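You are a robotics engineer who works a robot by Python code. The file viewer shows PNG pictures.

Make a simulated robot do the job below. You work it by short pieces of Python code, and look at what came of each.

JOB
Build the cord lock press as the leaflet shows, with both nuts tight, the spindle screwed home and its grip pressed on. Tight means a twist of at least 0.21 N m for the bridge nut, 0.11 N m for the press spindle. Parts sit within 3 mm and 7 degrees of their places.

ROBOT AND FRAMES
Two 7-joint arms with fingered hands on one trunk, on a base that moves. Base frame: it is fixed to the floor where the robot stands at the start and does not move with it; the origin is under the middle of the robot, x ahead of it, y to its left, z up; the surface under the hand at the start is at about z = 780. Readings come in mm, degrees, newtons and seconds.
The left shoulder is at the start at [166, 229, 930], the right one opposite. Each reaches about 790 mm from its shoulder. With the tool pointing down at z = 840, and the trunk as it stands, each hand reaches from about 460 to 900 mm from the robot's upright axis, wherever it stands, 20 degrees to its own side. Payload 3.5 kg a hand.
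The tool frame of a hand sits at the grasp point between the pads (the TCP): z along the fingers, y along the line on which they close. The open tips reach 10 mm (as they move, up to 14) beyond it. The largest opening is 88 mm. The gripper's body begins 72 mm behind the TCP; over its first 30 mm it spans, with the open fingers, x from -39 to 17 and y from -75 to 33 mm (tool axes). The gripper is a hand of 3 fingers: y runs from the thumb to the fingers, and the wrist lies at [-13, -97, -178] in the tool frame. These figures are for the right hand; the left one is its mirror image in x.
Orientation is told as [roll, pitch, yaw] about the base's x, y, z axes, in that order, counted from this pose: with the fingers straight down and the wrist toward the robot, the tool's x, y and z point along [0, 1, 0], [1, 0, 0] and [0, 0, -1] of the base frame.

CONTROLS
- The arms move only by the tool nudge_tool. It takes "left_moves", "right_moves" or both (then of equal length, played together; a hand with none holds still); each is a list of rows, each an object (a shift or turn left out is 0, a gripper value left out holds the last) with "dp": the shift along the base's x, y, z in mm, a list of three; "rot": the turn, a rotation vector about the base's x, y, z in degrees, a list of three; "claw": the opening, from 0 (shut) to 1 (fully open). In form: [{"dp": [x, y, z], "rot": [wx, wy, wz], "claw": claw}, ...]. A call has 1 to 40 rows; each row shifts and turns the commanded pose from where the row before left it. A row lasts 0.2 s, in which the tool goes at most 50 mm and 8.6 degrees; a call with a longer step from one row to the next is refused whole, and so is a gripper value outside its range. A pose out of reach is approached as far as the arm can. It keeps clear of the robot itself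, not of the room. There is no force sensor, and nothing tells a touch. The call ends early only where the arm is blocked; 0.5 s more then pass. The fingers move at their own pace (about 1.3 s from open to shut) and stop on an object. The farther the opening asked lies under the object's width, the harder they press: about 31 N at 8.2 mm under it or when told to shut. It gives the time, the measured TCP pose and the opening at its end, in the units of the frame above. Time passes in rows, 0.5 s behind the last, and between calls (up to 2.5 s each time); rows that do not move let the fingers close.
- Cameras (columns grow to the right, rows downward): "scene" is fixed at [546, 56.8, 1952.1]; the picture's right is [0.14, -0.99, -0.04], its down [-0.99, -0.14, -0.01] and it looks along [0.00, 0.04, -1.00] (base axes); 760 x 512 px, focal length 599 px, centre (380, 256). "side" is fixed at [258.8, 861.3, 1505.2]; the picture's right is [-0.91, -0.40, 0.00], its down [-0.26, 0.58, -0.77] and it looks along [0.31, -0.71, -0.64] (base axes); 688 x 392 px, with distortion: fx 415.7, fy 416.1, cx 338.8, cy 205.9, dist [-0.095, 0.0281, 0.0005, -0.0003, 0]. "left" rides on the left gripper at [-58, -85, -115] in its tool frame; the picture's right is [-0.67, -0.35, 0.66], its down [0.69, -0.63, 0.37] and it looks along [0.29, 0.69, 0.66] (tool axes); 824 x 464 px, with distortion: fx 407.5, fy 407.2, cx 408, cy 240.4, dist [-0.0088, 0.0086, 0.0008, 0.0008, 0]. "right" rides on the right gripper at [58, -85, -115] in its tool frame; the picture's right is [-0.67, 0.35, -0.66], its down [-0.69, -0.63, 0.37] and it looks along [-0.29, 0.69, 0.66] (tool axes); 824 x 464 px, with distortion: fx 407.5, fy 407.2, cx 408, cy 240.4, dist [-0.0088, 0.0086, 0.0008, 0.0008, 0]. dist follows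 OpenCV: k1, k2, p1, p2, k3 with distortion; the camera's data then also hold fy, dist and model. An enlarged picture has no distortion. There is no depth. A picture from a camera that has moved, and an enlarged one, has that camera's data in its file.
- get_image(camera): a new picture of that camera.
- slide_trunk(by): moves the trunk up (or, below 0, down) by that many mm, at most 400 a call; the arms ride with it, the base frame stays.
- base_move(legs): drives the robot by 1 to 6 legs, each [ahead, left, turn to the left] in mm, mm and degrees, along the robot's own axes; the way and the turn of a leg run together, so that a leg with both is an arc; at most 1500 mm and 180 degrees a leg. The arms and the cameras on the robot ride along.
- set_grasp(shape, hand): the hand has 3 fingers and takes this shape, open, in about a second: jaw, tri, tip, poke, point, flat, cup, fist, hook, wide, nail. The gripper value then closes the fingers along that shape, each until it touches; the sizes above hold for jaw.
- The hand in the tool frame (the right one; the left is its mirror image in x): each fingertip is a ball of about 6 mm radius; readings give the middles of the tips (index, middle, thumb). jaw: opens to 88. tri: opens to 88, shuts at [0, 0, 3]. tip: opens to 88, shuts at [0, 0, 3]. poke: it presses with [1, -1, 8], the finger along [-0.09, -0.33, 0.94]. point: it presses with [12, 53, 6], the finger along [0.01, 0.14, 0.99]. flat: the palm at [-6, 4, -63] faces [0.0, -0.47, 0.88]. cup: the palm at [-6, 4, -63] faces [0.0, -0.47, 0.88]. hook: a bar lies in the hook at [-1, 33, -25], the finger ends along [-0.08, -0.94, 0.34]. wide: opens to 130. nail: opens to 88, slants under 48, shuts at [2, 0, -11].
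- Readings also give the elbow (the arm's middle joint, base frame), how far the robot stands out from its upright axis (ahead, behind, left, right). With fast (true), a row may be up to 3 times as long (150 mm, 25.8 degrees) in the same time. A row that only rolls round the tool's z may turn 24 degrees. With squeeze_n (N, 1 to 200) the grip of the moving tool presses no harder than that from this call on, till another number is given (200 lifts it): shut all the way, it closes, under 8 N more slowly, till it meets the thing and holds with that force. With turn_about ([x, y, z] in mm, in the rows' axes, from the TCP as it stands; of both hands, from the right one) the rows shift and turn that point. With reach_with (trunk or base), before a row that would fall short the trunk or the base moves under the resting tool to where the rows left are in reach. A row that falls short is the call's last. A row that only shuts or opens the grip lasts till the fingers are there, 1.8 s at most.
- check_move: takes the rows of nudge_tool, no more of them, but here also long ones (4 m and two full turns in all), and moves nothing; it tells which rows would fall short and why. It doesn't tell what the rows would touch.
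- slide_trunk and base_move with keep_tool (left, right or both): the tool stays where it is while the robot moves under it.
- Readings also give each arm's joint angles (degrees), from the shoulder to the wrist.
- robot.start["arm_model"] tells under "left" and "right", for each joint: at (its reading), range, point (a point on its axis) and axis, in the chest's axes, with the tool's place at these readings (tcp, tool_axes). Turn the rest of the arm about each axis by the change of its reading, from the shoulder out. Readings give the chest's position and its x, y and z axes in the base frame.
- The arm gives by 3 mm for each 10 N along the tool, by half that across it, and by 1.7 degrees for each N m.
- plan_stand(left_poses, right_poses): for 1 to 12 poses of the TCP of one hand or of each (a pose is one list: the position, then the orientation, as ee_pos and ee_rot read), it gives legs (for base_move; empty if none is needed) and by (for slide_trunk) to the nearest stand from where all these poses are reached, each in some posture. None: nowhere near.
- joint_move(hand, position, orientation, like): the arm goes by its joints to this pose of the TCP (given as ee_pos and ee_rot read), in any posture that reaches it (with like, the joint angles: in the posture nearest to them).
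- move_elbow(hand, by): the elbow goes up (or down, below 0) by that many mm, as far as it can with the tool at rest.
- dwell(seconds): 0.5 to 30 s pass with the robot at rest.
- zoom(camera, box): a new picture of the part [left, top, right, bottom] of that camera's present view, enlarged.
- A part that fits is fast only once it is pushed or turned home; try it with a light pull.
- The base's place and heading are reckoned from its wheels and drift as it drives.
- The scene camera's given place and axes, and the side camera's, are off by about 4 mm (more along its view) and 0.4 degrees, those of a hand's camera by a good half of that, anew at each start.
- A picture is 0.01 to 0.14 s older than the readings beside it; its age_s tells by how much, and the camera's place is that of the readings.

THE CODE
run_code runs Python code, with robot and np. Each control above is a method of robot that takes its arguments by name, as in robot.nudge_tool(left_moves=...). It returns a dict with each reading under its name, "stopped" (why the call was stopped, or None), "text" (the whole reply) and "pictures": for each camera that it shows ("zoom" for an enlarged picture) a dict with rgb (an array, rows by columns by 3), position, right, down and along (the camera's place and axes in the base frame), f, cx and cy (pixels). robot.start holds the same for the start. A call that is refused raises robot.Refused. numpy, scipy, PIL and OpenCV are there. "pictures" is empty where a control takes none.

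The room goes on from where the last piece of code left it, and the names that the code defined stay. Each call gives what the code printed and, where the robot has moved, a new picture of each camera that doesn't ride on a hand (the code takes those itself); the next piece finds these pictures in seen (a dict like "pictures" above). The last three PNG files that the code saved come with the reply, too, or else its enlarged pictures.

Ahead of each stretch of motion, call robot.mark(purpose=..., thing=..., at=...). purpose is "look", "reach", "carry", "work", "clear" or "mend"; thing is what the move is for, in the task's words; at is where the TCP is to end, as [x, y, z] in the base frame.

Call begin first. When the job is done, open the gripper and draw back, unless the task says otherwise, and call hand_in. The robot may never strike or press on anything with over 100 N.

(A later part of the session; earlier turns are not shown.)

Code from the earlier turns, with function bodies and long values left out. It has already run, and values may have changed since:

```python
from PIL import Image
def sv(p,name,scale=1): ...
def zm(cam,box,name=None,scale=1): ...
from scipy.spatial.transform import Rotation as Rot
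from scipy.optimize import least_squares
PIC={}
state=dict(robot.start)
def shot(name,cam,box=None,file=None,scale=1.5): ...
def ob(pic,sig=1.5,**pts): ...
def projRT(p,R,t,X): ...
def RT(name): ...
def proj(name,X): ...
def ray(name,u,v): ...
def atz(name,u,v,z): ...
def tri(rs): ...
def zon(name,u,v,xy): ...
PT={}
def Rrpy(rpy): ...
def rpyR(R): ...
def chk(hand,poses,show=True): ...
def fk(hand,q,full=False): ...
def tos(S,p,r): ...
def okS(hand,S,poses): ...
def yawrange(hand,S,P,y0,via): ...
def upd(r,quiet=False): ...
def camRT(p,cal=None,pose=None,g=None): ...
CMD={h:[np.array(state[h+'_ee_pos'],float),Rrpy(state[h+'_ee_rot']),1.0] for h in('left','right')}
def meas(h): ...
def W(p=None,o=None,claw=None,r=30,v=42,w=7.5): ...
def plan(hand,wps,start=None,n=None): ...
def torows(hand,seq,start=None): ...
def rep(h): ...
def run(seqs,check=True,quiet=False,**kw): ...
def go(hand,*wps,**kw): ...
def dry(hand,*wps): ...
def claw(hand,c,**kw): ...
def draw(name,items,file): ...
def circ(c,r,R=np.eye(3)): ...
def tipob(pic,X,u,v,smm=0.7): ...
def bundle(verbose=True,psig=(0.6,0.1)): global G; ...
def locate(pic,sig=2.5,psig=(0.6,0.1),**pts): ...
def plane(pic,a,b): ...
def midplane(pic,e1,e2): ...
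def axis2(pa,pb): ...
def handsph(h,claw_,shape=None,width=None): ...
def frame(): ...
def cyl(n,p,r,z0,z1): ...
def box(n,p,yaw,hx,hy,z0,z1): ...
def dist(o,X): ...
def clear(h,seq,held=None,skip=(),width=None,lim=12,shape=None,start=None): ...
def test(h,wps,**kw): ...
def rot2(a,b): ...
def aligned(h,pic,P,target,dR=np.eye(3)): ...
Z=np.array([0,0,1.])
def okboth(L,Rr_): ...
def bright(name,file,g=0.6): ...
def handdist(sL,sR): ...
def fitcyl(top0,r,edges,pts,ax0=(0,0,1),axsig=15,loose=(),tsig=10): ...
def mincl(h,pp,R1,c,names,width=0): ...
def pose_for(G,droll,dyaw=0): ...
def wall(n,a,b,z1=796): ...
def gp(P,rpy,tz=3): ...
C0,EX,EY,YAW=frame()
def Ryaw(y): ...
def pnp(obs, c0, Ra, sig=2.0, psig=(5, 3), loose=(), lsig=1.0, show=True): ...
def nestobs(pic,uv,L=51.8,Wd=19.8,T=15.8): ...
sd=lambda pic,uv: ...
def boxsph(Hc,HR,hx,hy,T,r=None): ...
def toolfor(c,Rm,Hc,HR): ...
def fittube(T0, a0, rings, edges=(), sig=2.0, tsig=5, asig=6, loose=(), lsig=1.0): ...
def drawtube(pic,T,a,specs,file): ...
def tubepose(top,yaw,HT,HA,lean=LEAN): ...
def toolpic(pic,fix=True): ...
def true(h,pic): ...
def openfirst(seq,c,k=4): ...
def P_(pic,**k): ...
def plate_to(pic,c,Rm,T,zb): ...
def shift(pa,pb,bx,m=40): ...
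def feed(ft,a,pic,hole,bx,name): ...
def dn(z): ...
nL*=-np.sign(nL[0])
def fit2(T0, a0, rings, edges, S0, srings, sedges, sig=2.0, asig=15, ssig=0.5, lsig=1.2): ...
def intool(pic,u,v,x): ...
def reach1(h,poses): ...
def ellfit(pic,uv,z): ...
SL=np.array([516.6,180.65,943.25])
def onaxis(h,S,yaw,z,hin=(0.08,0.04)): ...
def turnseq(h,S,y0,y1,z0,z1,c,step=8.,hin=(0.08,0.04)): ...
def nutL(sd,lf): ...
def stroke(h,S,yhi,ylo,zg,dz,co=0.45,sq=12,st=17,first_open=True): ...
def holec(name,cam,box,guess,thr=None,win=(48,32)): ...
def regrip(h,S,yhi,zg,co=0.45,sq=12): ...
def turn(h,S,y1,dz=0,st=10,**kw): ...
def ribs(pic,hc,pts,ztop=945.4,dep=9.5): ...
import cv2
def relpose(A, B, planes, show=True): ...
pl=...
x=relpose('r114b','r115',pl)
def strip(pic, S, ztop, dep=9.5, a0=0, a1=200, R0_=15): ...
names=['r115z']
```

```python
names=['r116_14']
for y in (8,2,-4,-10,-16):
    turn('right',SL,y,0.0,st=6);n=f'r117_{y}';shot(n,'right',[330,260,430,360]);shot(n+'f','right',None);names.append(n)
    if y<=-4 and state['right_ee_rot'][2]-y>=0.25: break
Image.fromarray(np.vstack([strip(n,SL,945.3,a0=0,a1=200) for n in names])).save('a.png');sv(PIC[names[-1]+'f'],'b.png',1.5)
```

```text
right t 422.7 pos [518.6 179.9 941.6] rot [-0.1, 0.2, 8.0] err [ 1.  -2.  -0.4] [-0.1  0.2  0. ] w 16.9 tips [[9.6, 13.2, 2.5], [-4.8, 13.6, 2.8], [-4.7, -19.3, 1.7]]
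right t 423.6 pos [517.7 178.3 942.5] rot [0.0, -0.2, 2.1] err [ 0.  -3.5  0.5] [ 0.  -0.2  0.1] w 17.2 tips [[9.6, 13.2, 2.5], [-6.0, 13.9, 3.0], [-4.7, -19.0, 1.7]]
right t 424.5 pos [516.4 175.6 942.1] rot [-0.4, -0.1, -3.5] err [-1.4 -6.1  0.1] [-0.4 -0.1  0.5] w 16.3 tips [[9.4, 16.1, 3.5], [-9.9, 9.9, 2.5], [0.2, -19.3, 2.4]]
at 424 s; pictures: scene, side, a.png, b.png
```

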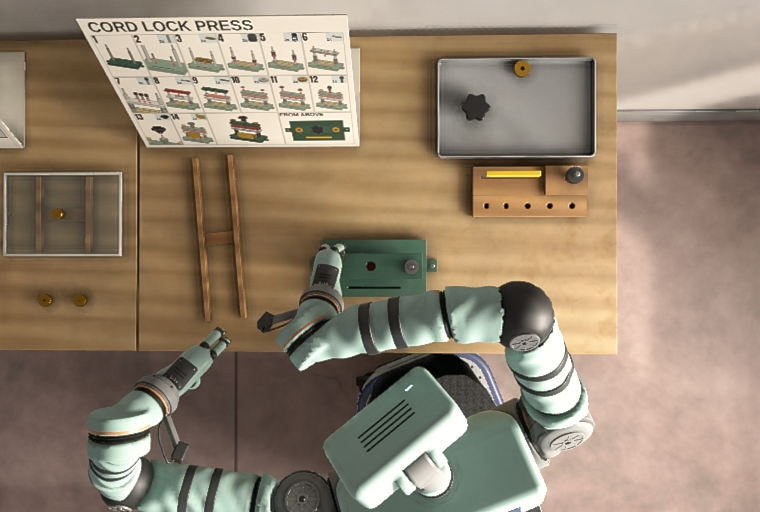

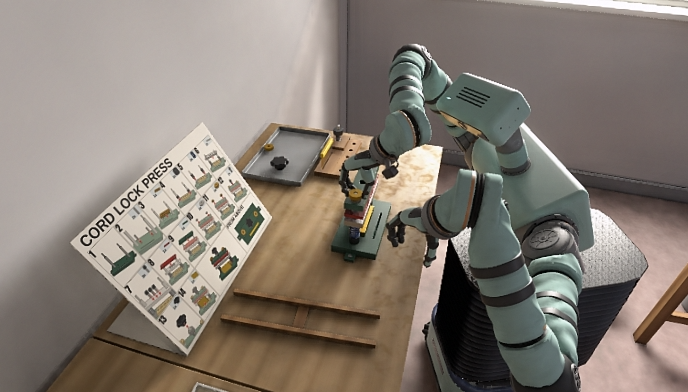

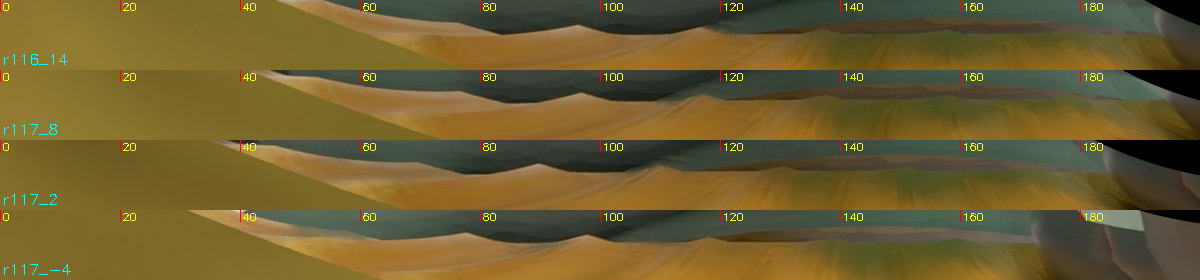

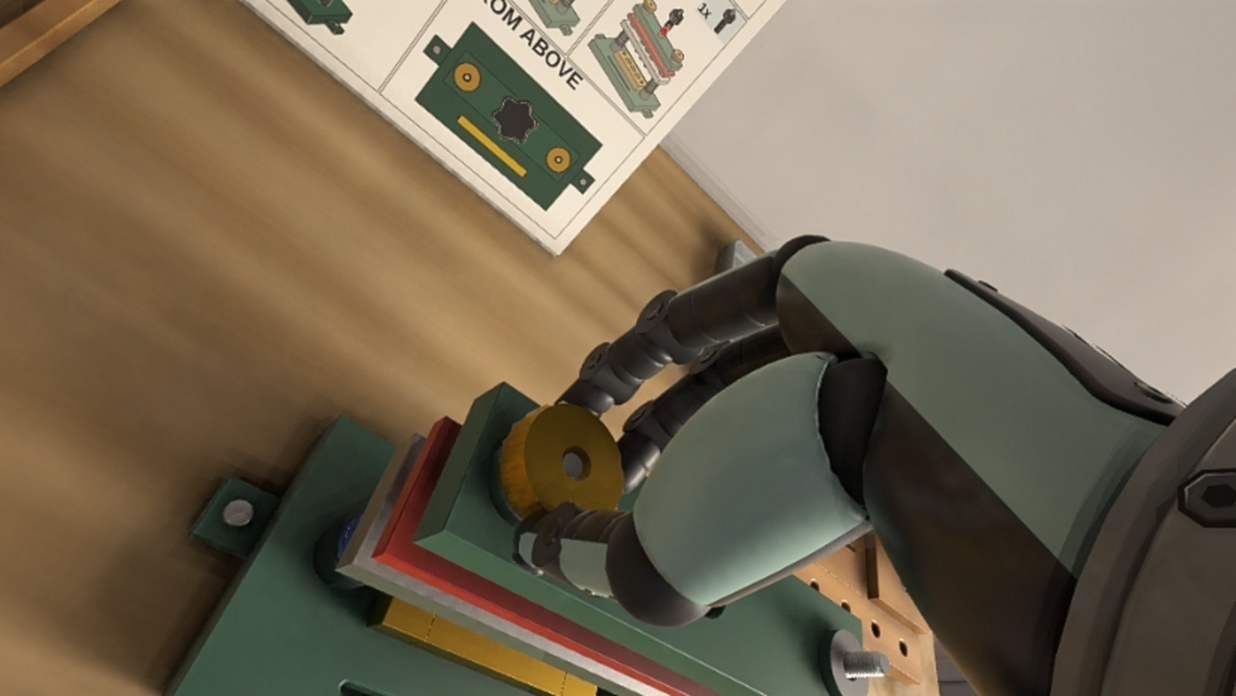

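```python
shot('r118','right',None)
claw('right',0.45)
shot('r119','right',None,'c.png');shot('r119z','right',[330,260,430,360],'b.png');print(state['right_joint angles'])
def relpose2(A,B,planes):
    g=lambda n:cv2.cvtColor(np.asarray(PIC[n]['rgb']).astype('uint8'),cv2.COLOR_RGB2GRAY)
    return relpose(A,B,planes)
pl=[([(260,5),(765,5),(560,245)],[755,174,782],nL),([(190,530),(235,475),(280,497),(245,560)],[0,0,790],Z),([(320,410),(345,405),(385,435),(340,470),(300,470)],[0,0,799],Z),([(480,385),(505,372),(530,398),(490,420)],[0,0,924],Z),([(820,625),(870,625),(895,690),(820,690)],[0,0,932],Z),([(0,40),(70,0),(130,0),(0,95)],[0,0,790],Z)]
x=relpose('r118','r119',pl);print('torque about TCP',-x[5]/1.7)
Image.fromarray(np.vstack([strip(n,SL,945.3,a0=0,a1=200) for n in names+['r119z']])).save('a.png')
```

```text
right t 425.9 pos [517.9 182.2 942. ] rot [-0.2, 0.0, -4.0] err [0.1 0.5 0. ] [-0.2  0.   0. ] w 40.6 tips [[6.9, 25.5, 2.4], [-6.9, 26.2, 2.5], [0.5, -26.9, 2.7]]
[164.1, 33.9, -99.8, 88.6, 144.4, -118.9, 153.5]
shift [ 0.32  5.17 -0.07] rot [ 0.051  0.069 -0.466] sd [0.027 0.049 0.037 0.011 0.009 0.008] n [120  20  33   3  11  29] res 0.15
torque about TCP 0.2743538575934967
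at 426 s; pictures: scene, side, c.png, b.png, a.png
```

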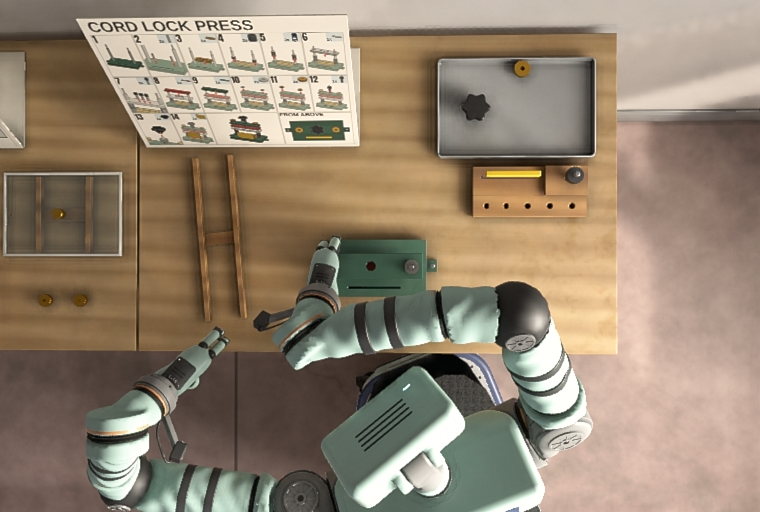

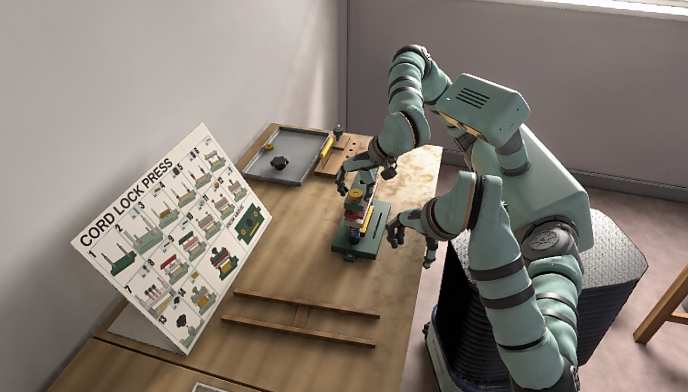

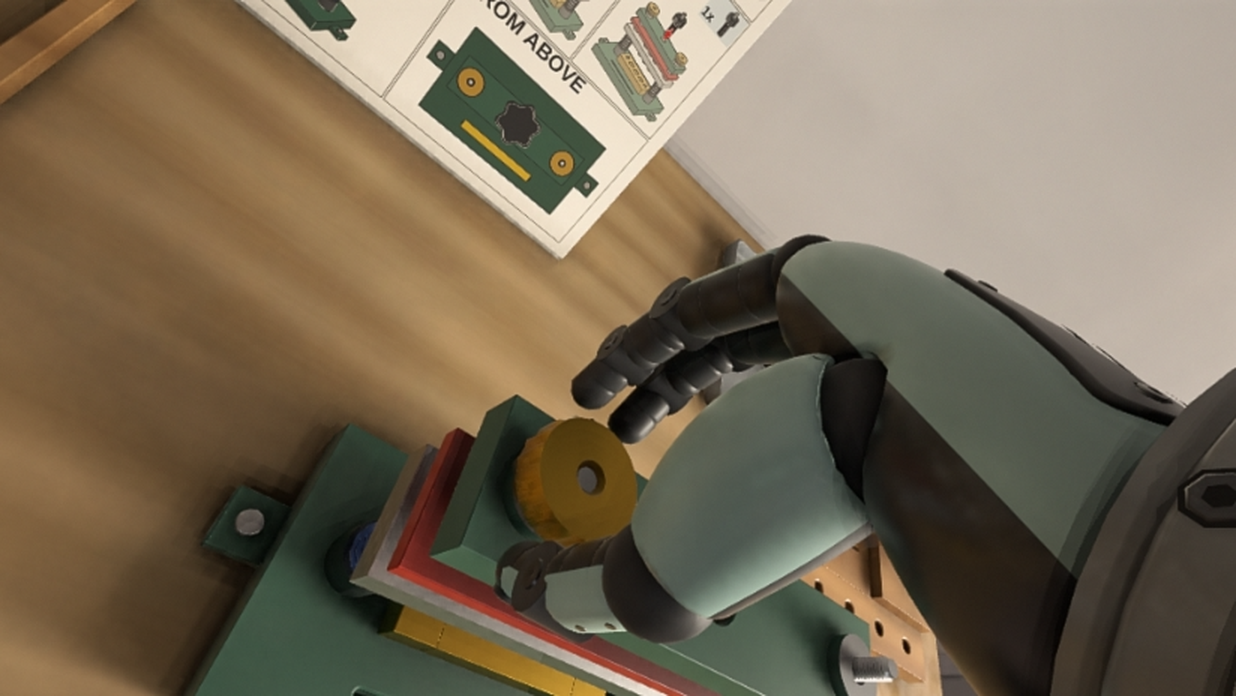

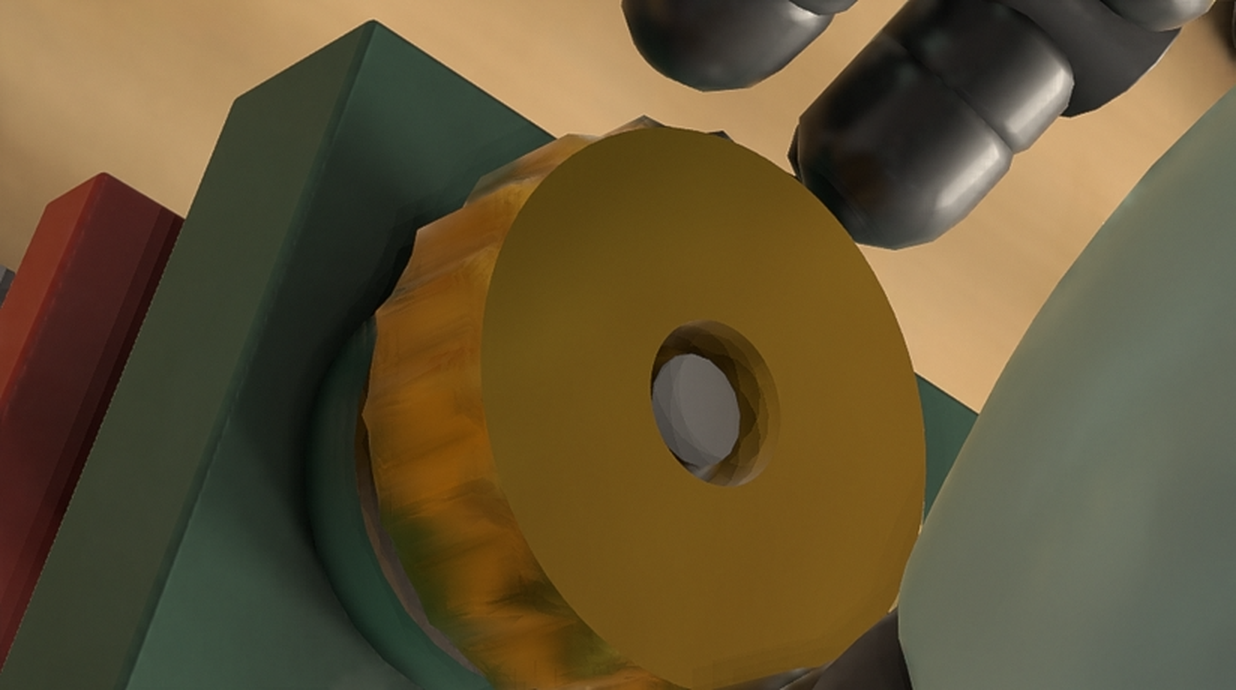

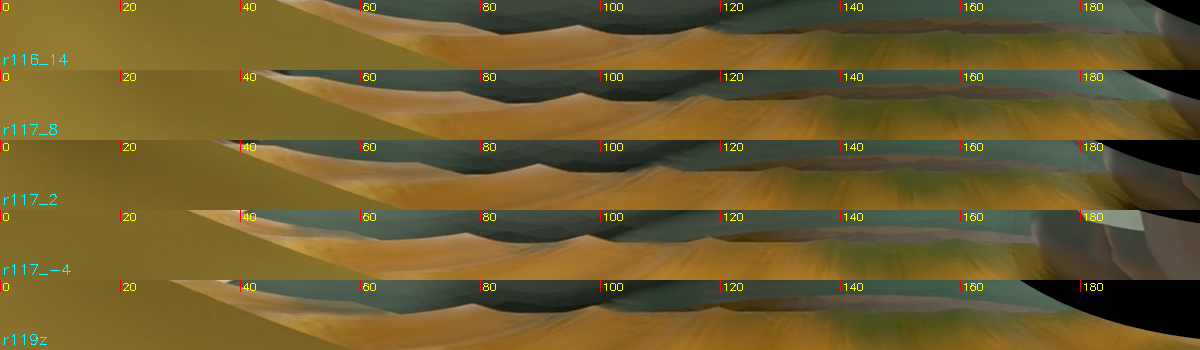

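```python
claw('right',0,squeeze_n=31)
turn('right',SL,-21,0.0,st=9)
shot('r120z','right',[330,260,430,360]);shot('r120','right',None,'b.png')
claw('right',0.45)
shot('r121','right',None,'c.png');shot('r121z','right',[330,260,430,360])
Image.fromarray(np.vstack([strip(n,SL,945.3,a0=0,a1=200) for n in ['r117_-4','r119z','r120z','r121z']])).save('a.png')
```

```text
right t 427.2 pos [518.4 182.2 941.8] rot [-0.4, -0.2, -4.1] err [ 0.6  0.5 -0.2] [-0.4 -0.2 -0.1] w 23.4 tips [[7.7, 13.9, 3.0], [-7.3, 15.7, 2.7], [0.7, -21.5, 2.1]]
right t 428.2 pos [519.7 183.6 942.2] rot [-0.2, 0.2, -20.6] err [1.8 2.3 0.2] [-0.1  0.3  0.4] w 19.1 tips [[3.6, 13.1, 2.8], [-7.3, 15.7, 2.7], [-4.1, -19.8, 2.0]]
right t 429.6 pos [518.6 182.2 941.5] rot [-0.2, 0.1, -21.3] err [ 0.7  0.9 -0.5] [-0.2  0.2 -0.3] w 40.3 tips [[7.4, 26.9, 2.7], [-7.7, 26.7, 2.4], [-1.4, -27.1, 2.9]]
at 430 s; pictures: scene, side, b.png, c.png, a.png
```

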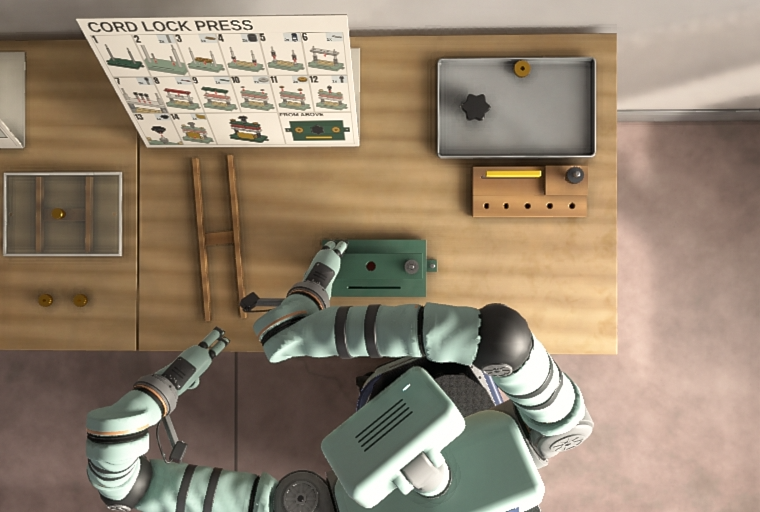

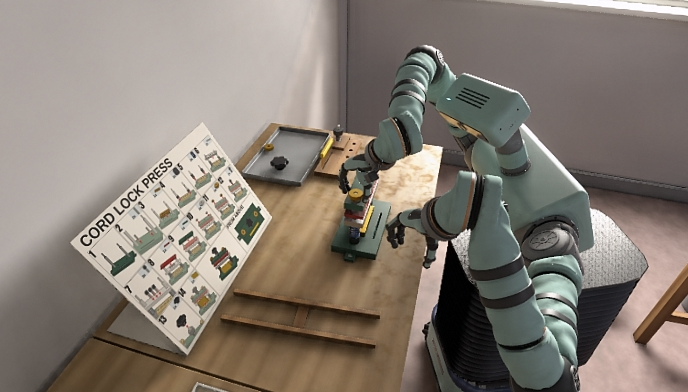

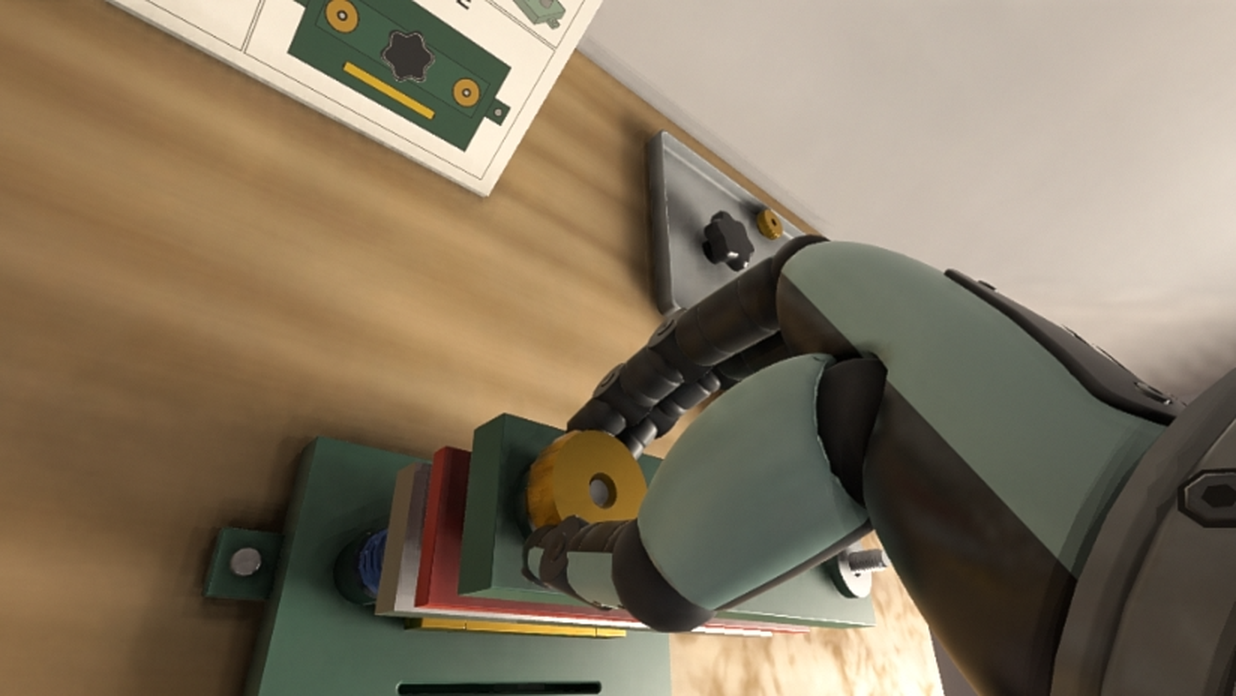

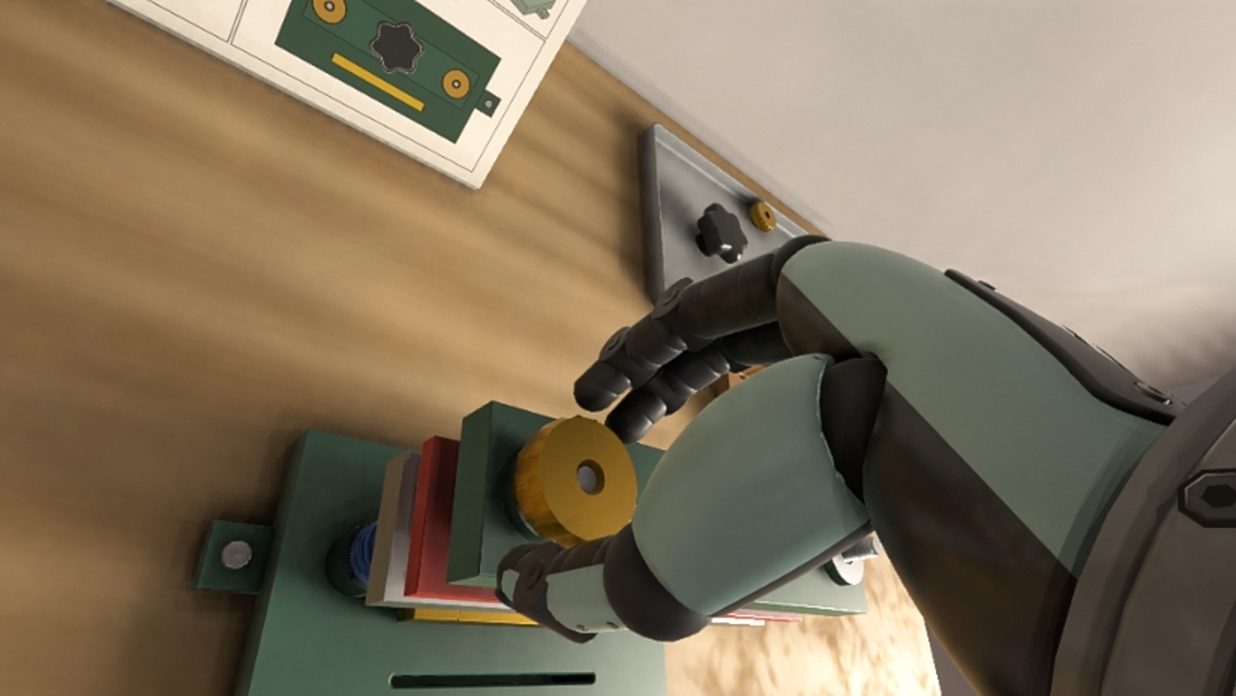

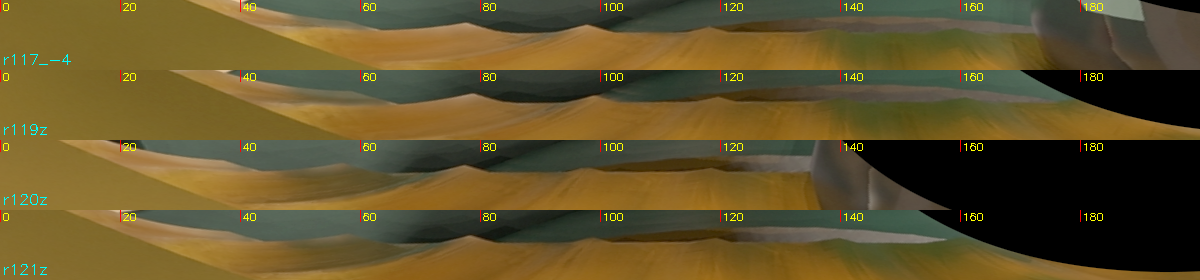

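```python
pl=[([(130,5),(590,5),(485,188)],[755,174,782],nL),([(200,520),(285,525),(275,605),(200,605)],[0,0,790],Z),([(300,428),(335,428),(335,460),(300,470)],[0,0,799],Z),([(480,405),(520,405),(520,430),(490,430)],[0,0,924],Z),([(645,125),(690,130),(790,215),(745,270),(650,290)],[0,0,798],Z),([(390,672),(610,672),(610,693),(390,693)],[0,0,799],Z)]
x=relpose('r120','r121',pl);print('torque about TCP',-x[5]/1.7)
```

```text
shift [-2.31 -3.73  0.32] rot [-0.06  -0.088 -0.643] sd [0.028 0.036 0.063 0.011 0.012 0.005] n [30 23  6  1 18  4] res 0.13
torque about TCP 0.3782532542897022
at 430 s; pictures: none, as the robot has not moved
```

```python
cyl('nutL',SL,15.5,930,945.4)
tips=np.array(state['right_fingertips'])
R1=Rrpy([0,0,8]);R1=Rot.from_rotvec(R1[:,1]*np.radians(-8)).as_matrix()@R1
print((R1@tips.T).T.round(1))
pH=PT['n2']+[0,0,6+7]-R1@[7.4,26.8,2.7];print(pH)
p0=CMD['right'][0]
wps=[W(p0+[4,0,35],r=20,v=18),W([720,30,965],R1,r=90),W(pH+[-15,5,50],r=30),W(pH+[0,0,10],v=25,r=5),W(pH,v=8)]
s=test('right',wps)
```

```text
[[ 25.7  10.6  -3.7]
 [ 27.5  -4.2  -1.3]
 [-26.6  -5.5  -2.7]]
[ 914.48710836 -127.53029758  814.59378236]
rows 19 near: {'bridge': (8.9, 'thumb', 0), 'wL': (9.9, 'thumb', 0), 'nutL': (2.3, 'thumb', 0), 'n2': (7.2, 'index', 18)}
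every row is in reach
at 430 s; pictures: scene, side
```

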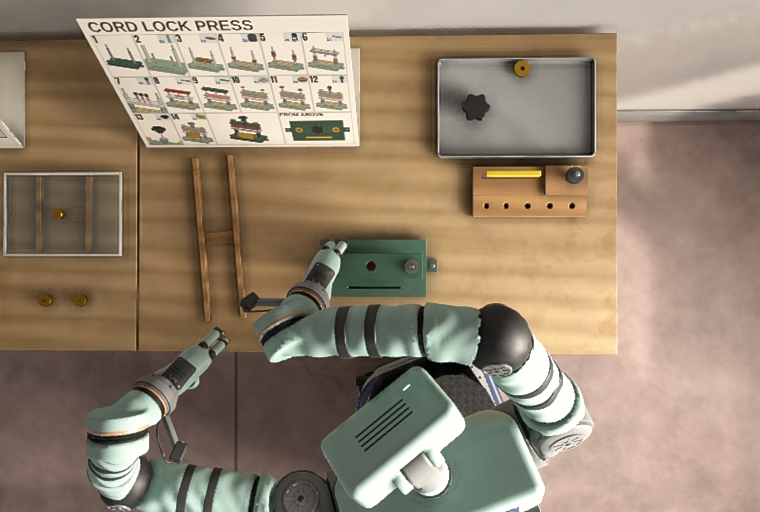

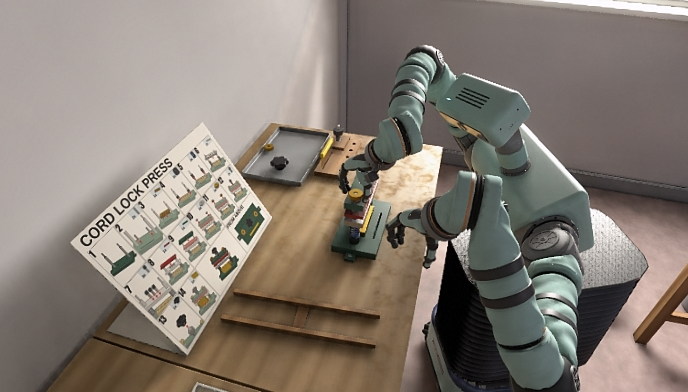

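```python
robot.mark(purpose='reach',thing='bridge nut',at=pH.round(1).tolist())
run({'right':s})
shot('r122z','right',[300,200,480,340],'a.png');shot('sd122','side',[250,125,295,165],'b.png');shot('sd122p','side',[335,150,395,215],'c.png')
```

```text
right t 434.5 pos [ 914.3 -128.4  814. ] rot [-8.2, 0.2, 7.6] err [-0.2 -0.9 -0.6] [-0.2  0.2 -0.4] w 40.0 tips [[7.4, 26.9, 2.7], [-7.7, 26.7, 2.4], [-0.6, -27.5, 2.6]]
at 435 s; pictures: scene, side, a.png, b.png, c.png
```

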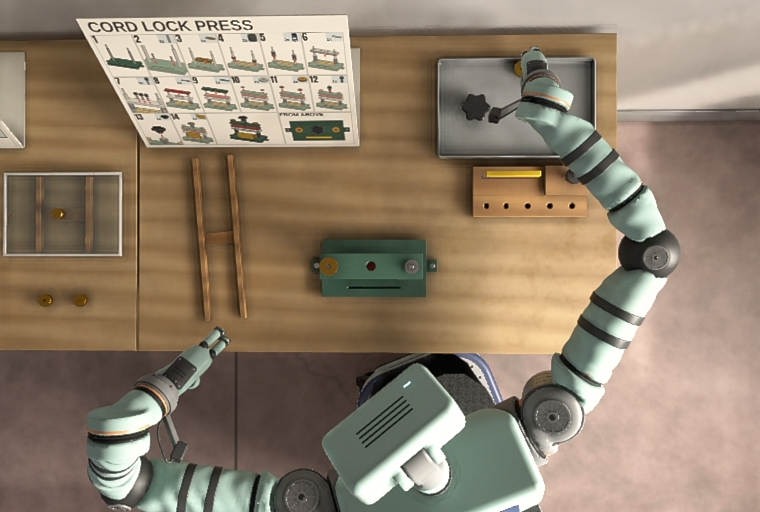

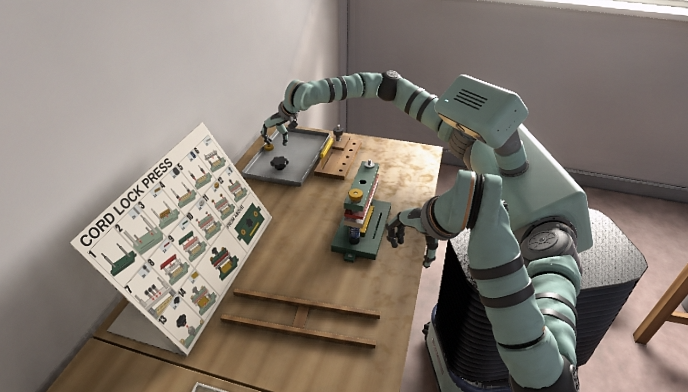

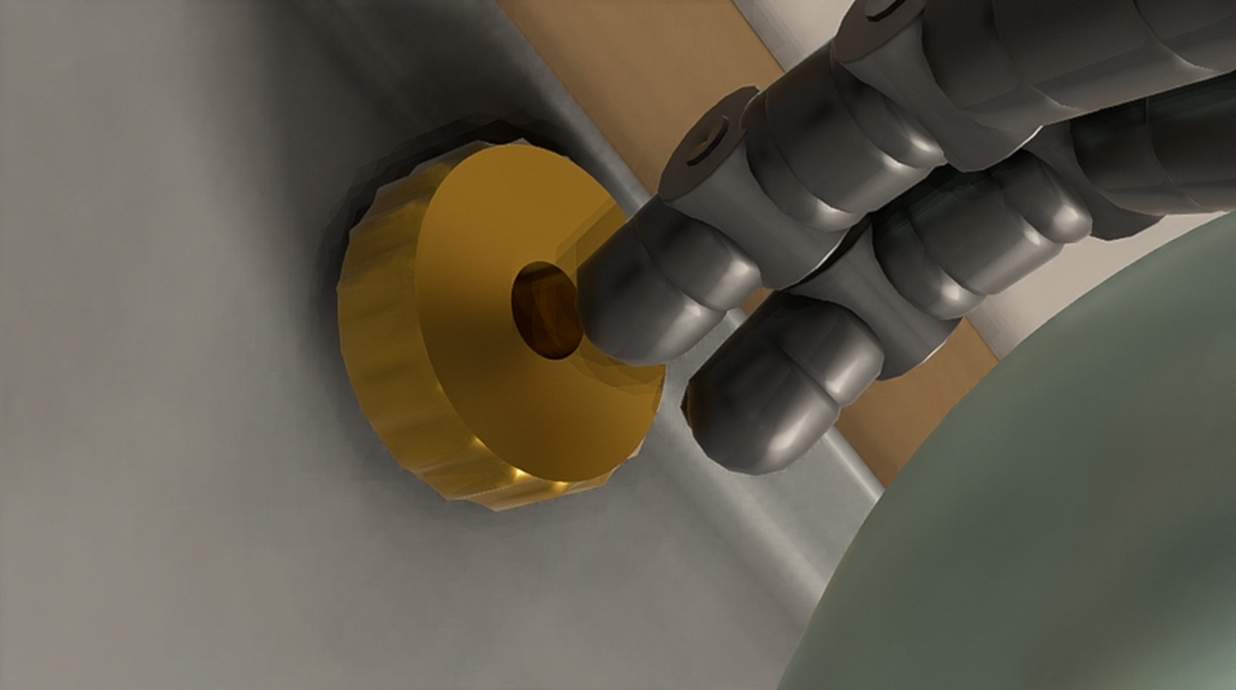

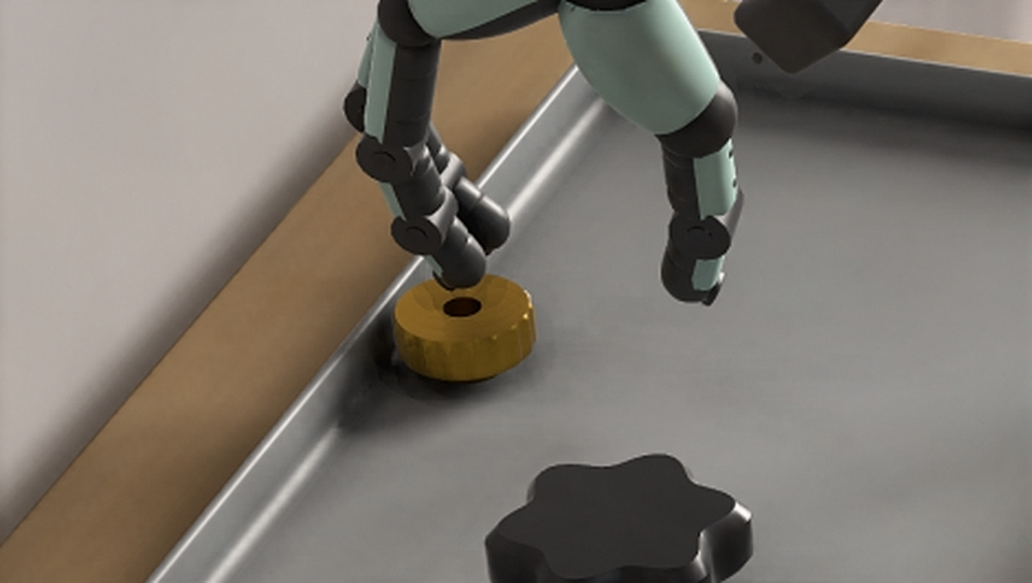

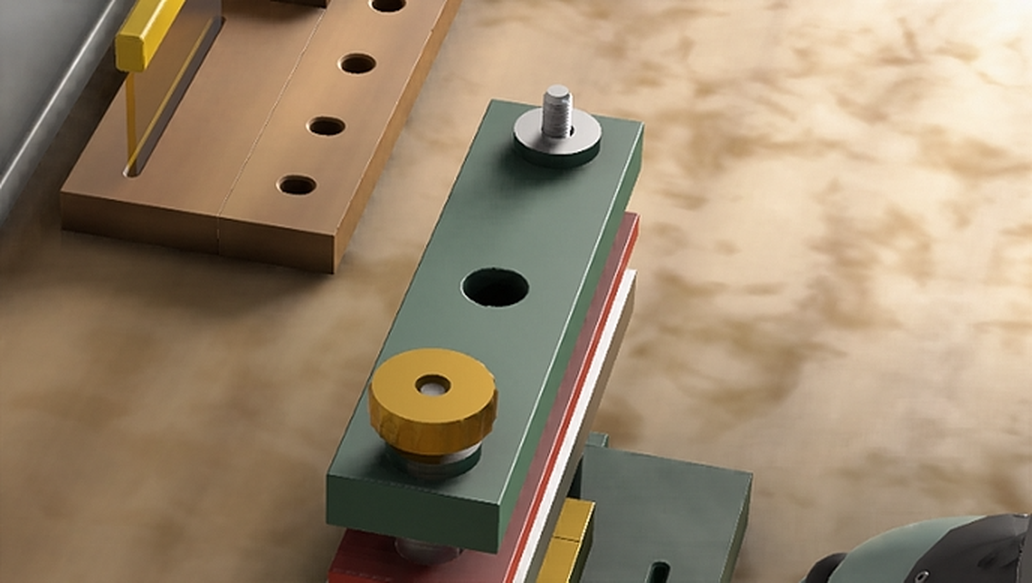

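```python
pp,RR=true('right','r122z')
T,a=fittube(PT['n2'],Z,[('r122z',15,0,[(512,143),(465,159),(428,205),(415,275),(430,360),(470,430),(520,470),(570,482),(625,458),(655,410),(590,180)]),('r122z',4.35,0,[(540,261),(518,275),(511,300),(525,338),(555,359),(578,346)]),('sd122',0,0,[(462,306.5)])],asig=1,loose=['sd122'])
ball=pp+RR@[7.4,26.8,2.7];d=T-ball;print(d)
assert np.linalg.norm(d[:2])<3 and -15<d[2]<-10
p0=CMD['right'][0]+[d[0],d[1],0];dz=d[2]+4.2-0.3
robot.mark(purpose='work',thing='bridge nut',at=(p0+[0,0,dz]-27*EX).round(1).tolist())
go('right',W(p0+[0,0,dz+4],v=4,r=1),W(p0+[0,0,dz],v=2.5,r=0.5),W(p0+[0,0,dz]-27*EX,v=5))
shot('r123z','right',[300,200,480,340],'a.png');shot('sd123','side',[250,125,295,165],'b.png')
```

```text
top [ 938.77 -117.57  797.71] tilt xy [ 0.3 -0. ] sd [0.56 0.25 0.58] [0.6 0.5] res [ 0.7  0.1  0.4 -0.   0.2  0.4  0.3  0.3 -0.2 -0.2 -1.1  0.3 -0.5 -0.1 -1.1 -0.   0.6  0.5 -0. ] off [1.  0.6 0.1]
[  0.69565525   1.24394063 -12.02363428]
right t 436.9 pos [ 888.8 -129.1  808.2] rot [-7.9, -0.1, 7.8] err [0.4 0.9 1.7] [ 0.1 -0.1 -0.2] w 39.4 tips [[6.6, 26.2, 3.7], [-6.4, 24.4, 3.0], [-0.6, -27.5, 2.6]]
at 437 s; pictures: scene, side, a.png, b.png
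```

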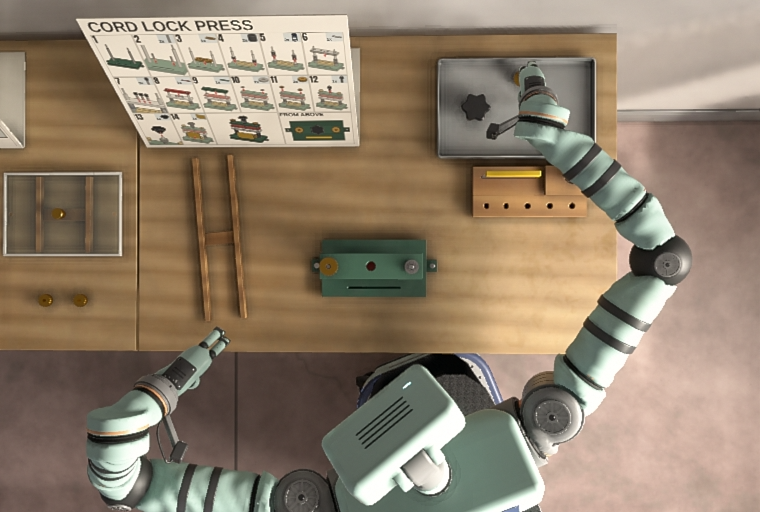

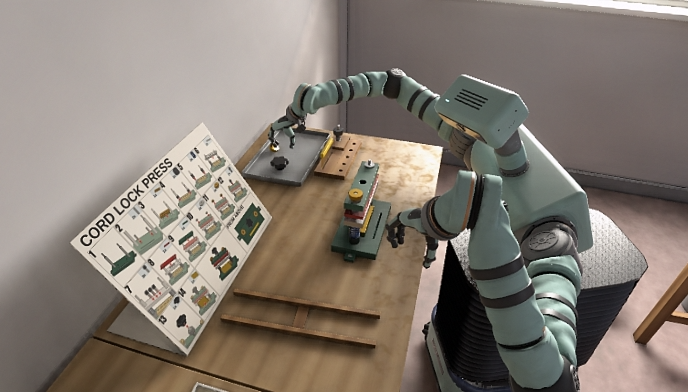

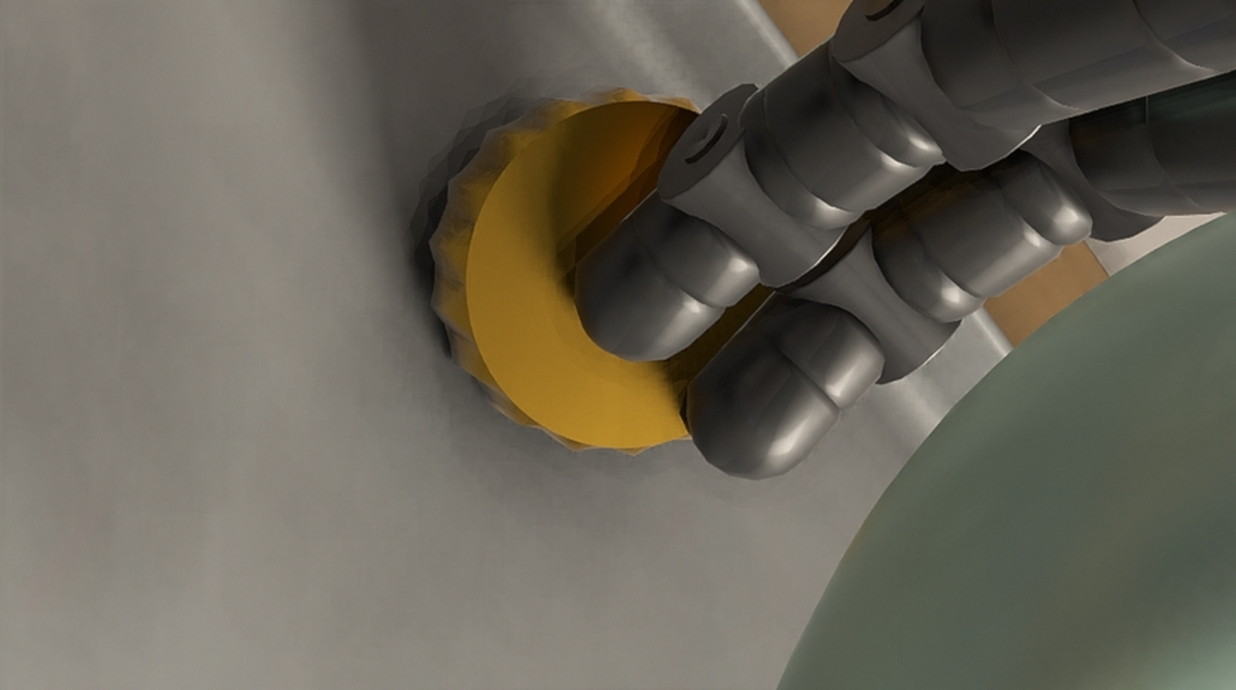

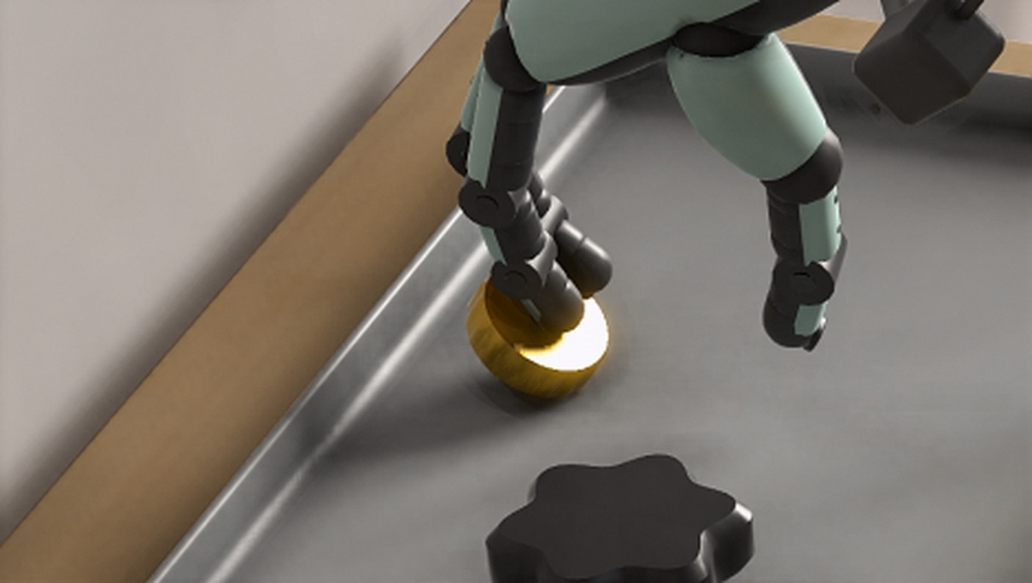

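```python
p0=CMD['right'][0].copy()
go('right',W(p0-11*EX+[0,0,0.5],v=4,r=0.5),W(p0-2*EX+[0,0,1.5],v=3,r=1),W(p0+1*EX+[0,0,9],v=4))
shot('r124z','right',[300,200,480,340],'a.png');shot('sd124','side',[250,125,295,165],'b.png');shot('sc124','scene',[495,52,555,100],'c.png')
```

```text
right t 439.2 pos [ 890.  -130.5  815.5] rot [-8.2, 0.2, 7.5] err [ 0.6 -0.6  0. ] [-0.2  0.2 -0.5] w 39.9 tips [[6.8, 25.1, 2.7], [-6.3, 25.8, 3.1], [-0.6, -27.5, 2.6]]
at 439 s; pictures: scene, side, a.png, b.png, c.png
```

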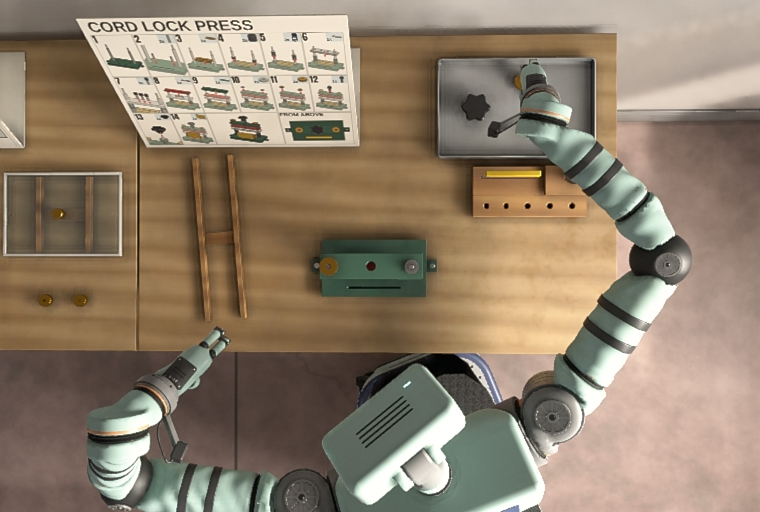

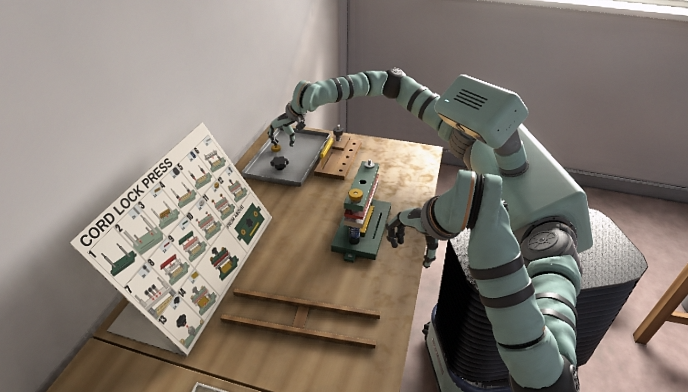

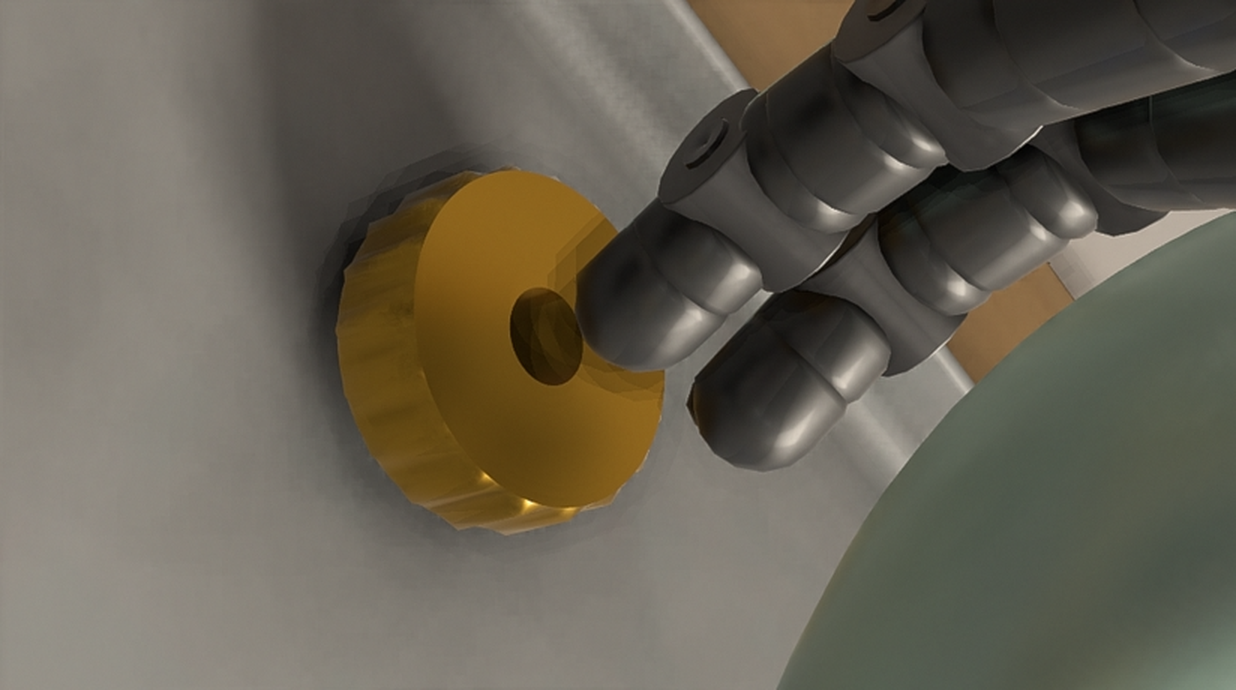

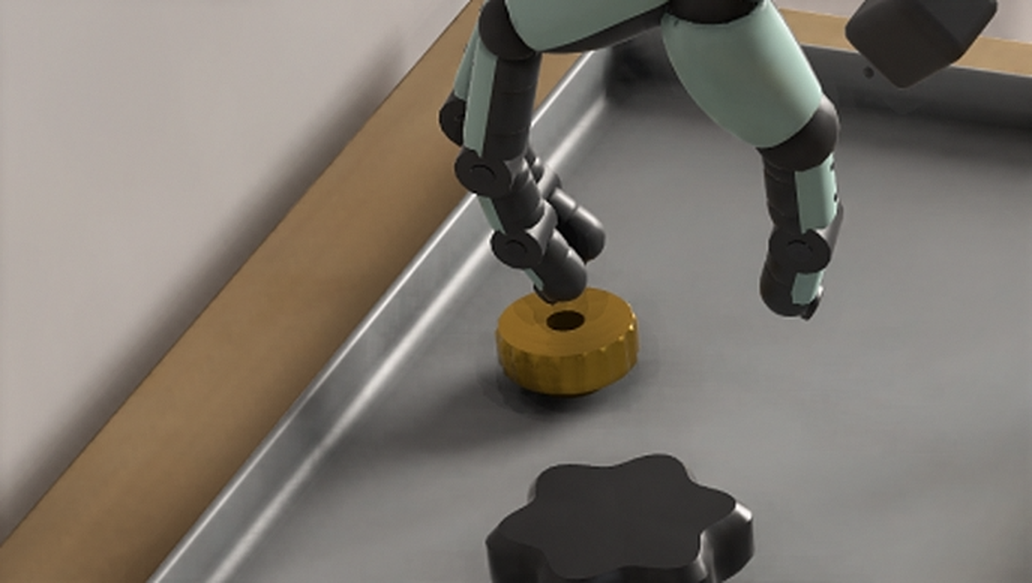

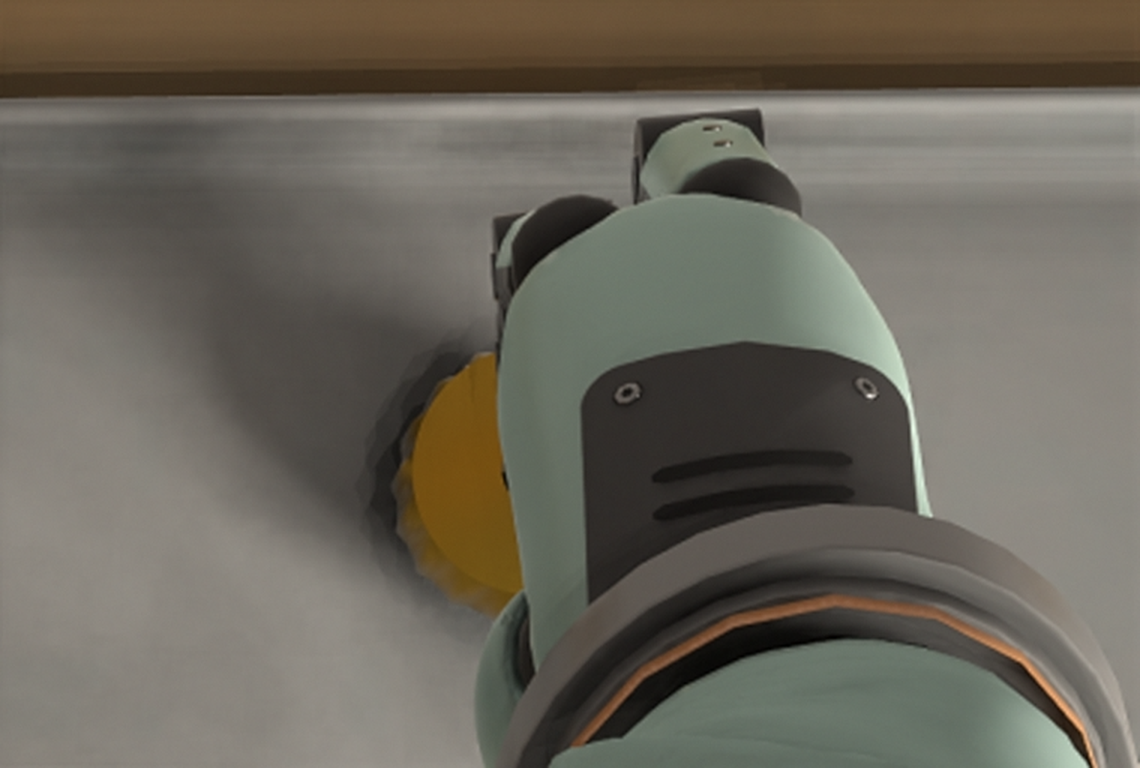

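```python
pp,RR=true('right','r124z')
T,a=fittube(PT['n2']-25*EX,Z,[('r124z',15,0,[(510,169),(462,185),(427,232),(414,300),(430,385),(470,455),(520,495),(570,508),(622,483),(654,437),(590,205)]),('r124z',4.35,0,[(539,288),(517,301),(510,326),(524,364),(554,385),(576,373),(582,348)]),('sd124',0,0,[(565.5,320)])],asig=1,loose=['sd124'])
PT['n2']=T+[1,0.6,0.1];cyl('n2',PT['n2'],15.5,783,798)
R1=Rrpy([0,0,15]);pG=CMD['right'][0]+(T-pp)-R1@[0.5,0,-2.4];print(pG)
p0=CMD['right'][0]
wps=[W([pG[0],pG[1],p0[2]],R1,0.47,v=10,w=4,r=6),W(pG,v=6)]
s=test('right',wps)
robot.mark(purpose='reach',thing='bridge nut',at=pG.round(1).tolist())
run({'right':s});shot('r125z','right',[300,230,480,370],'a.png');shot('sd125','side',[250,125,295,165],'b.png')
```

```text
top [ 915.32 -121.53  798.75] tilt xy [0.7 0.1] sd [0.56 0.25 0.59] [0.6 0.5] res [ 0.6  0.7  0.3  0.2 -0.2 -0.  -0.1  0.7 -0.9  0.1 -0.7 -0.5 -0.6 -0.  -0.8  0.3  0.6 -0.   0.1 -0.3] off [ 0.1  0.5 -0.6]
[ 914.92569791 -120.49921123  796.34852682]
rows 8 near: {'n2': (4.6, 'index', 7), 'tw0': (2.5, 'middle', 7), 'table': (7.8, 'thumb', 7)}
every row is in reach
right t 441.1 pos [ 915.2 -120.9  797.2] rot [-0.2, 0.2, 14.6] err [ 0.3 -0.4  0.9] [-0.2  0.1 -0.4] w 41.2 tips [[6.2, 26.0, 3.0], [-6.5, 26.9, 2.3], [-0.3, -28.1, 2.1]]
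at 441 s; pictures: scene, side, a.png, b.png
```

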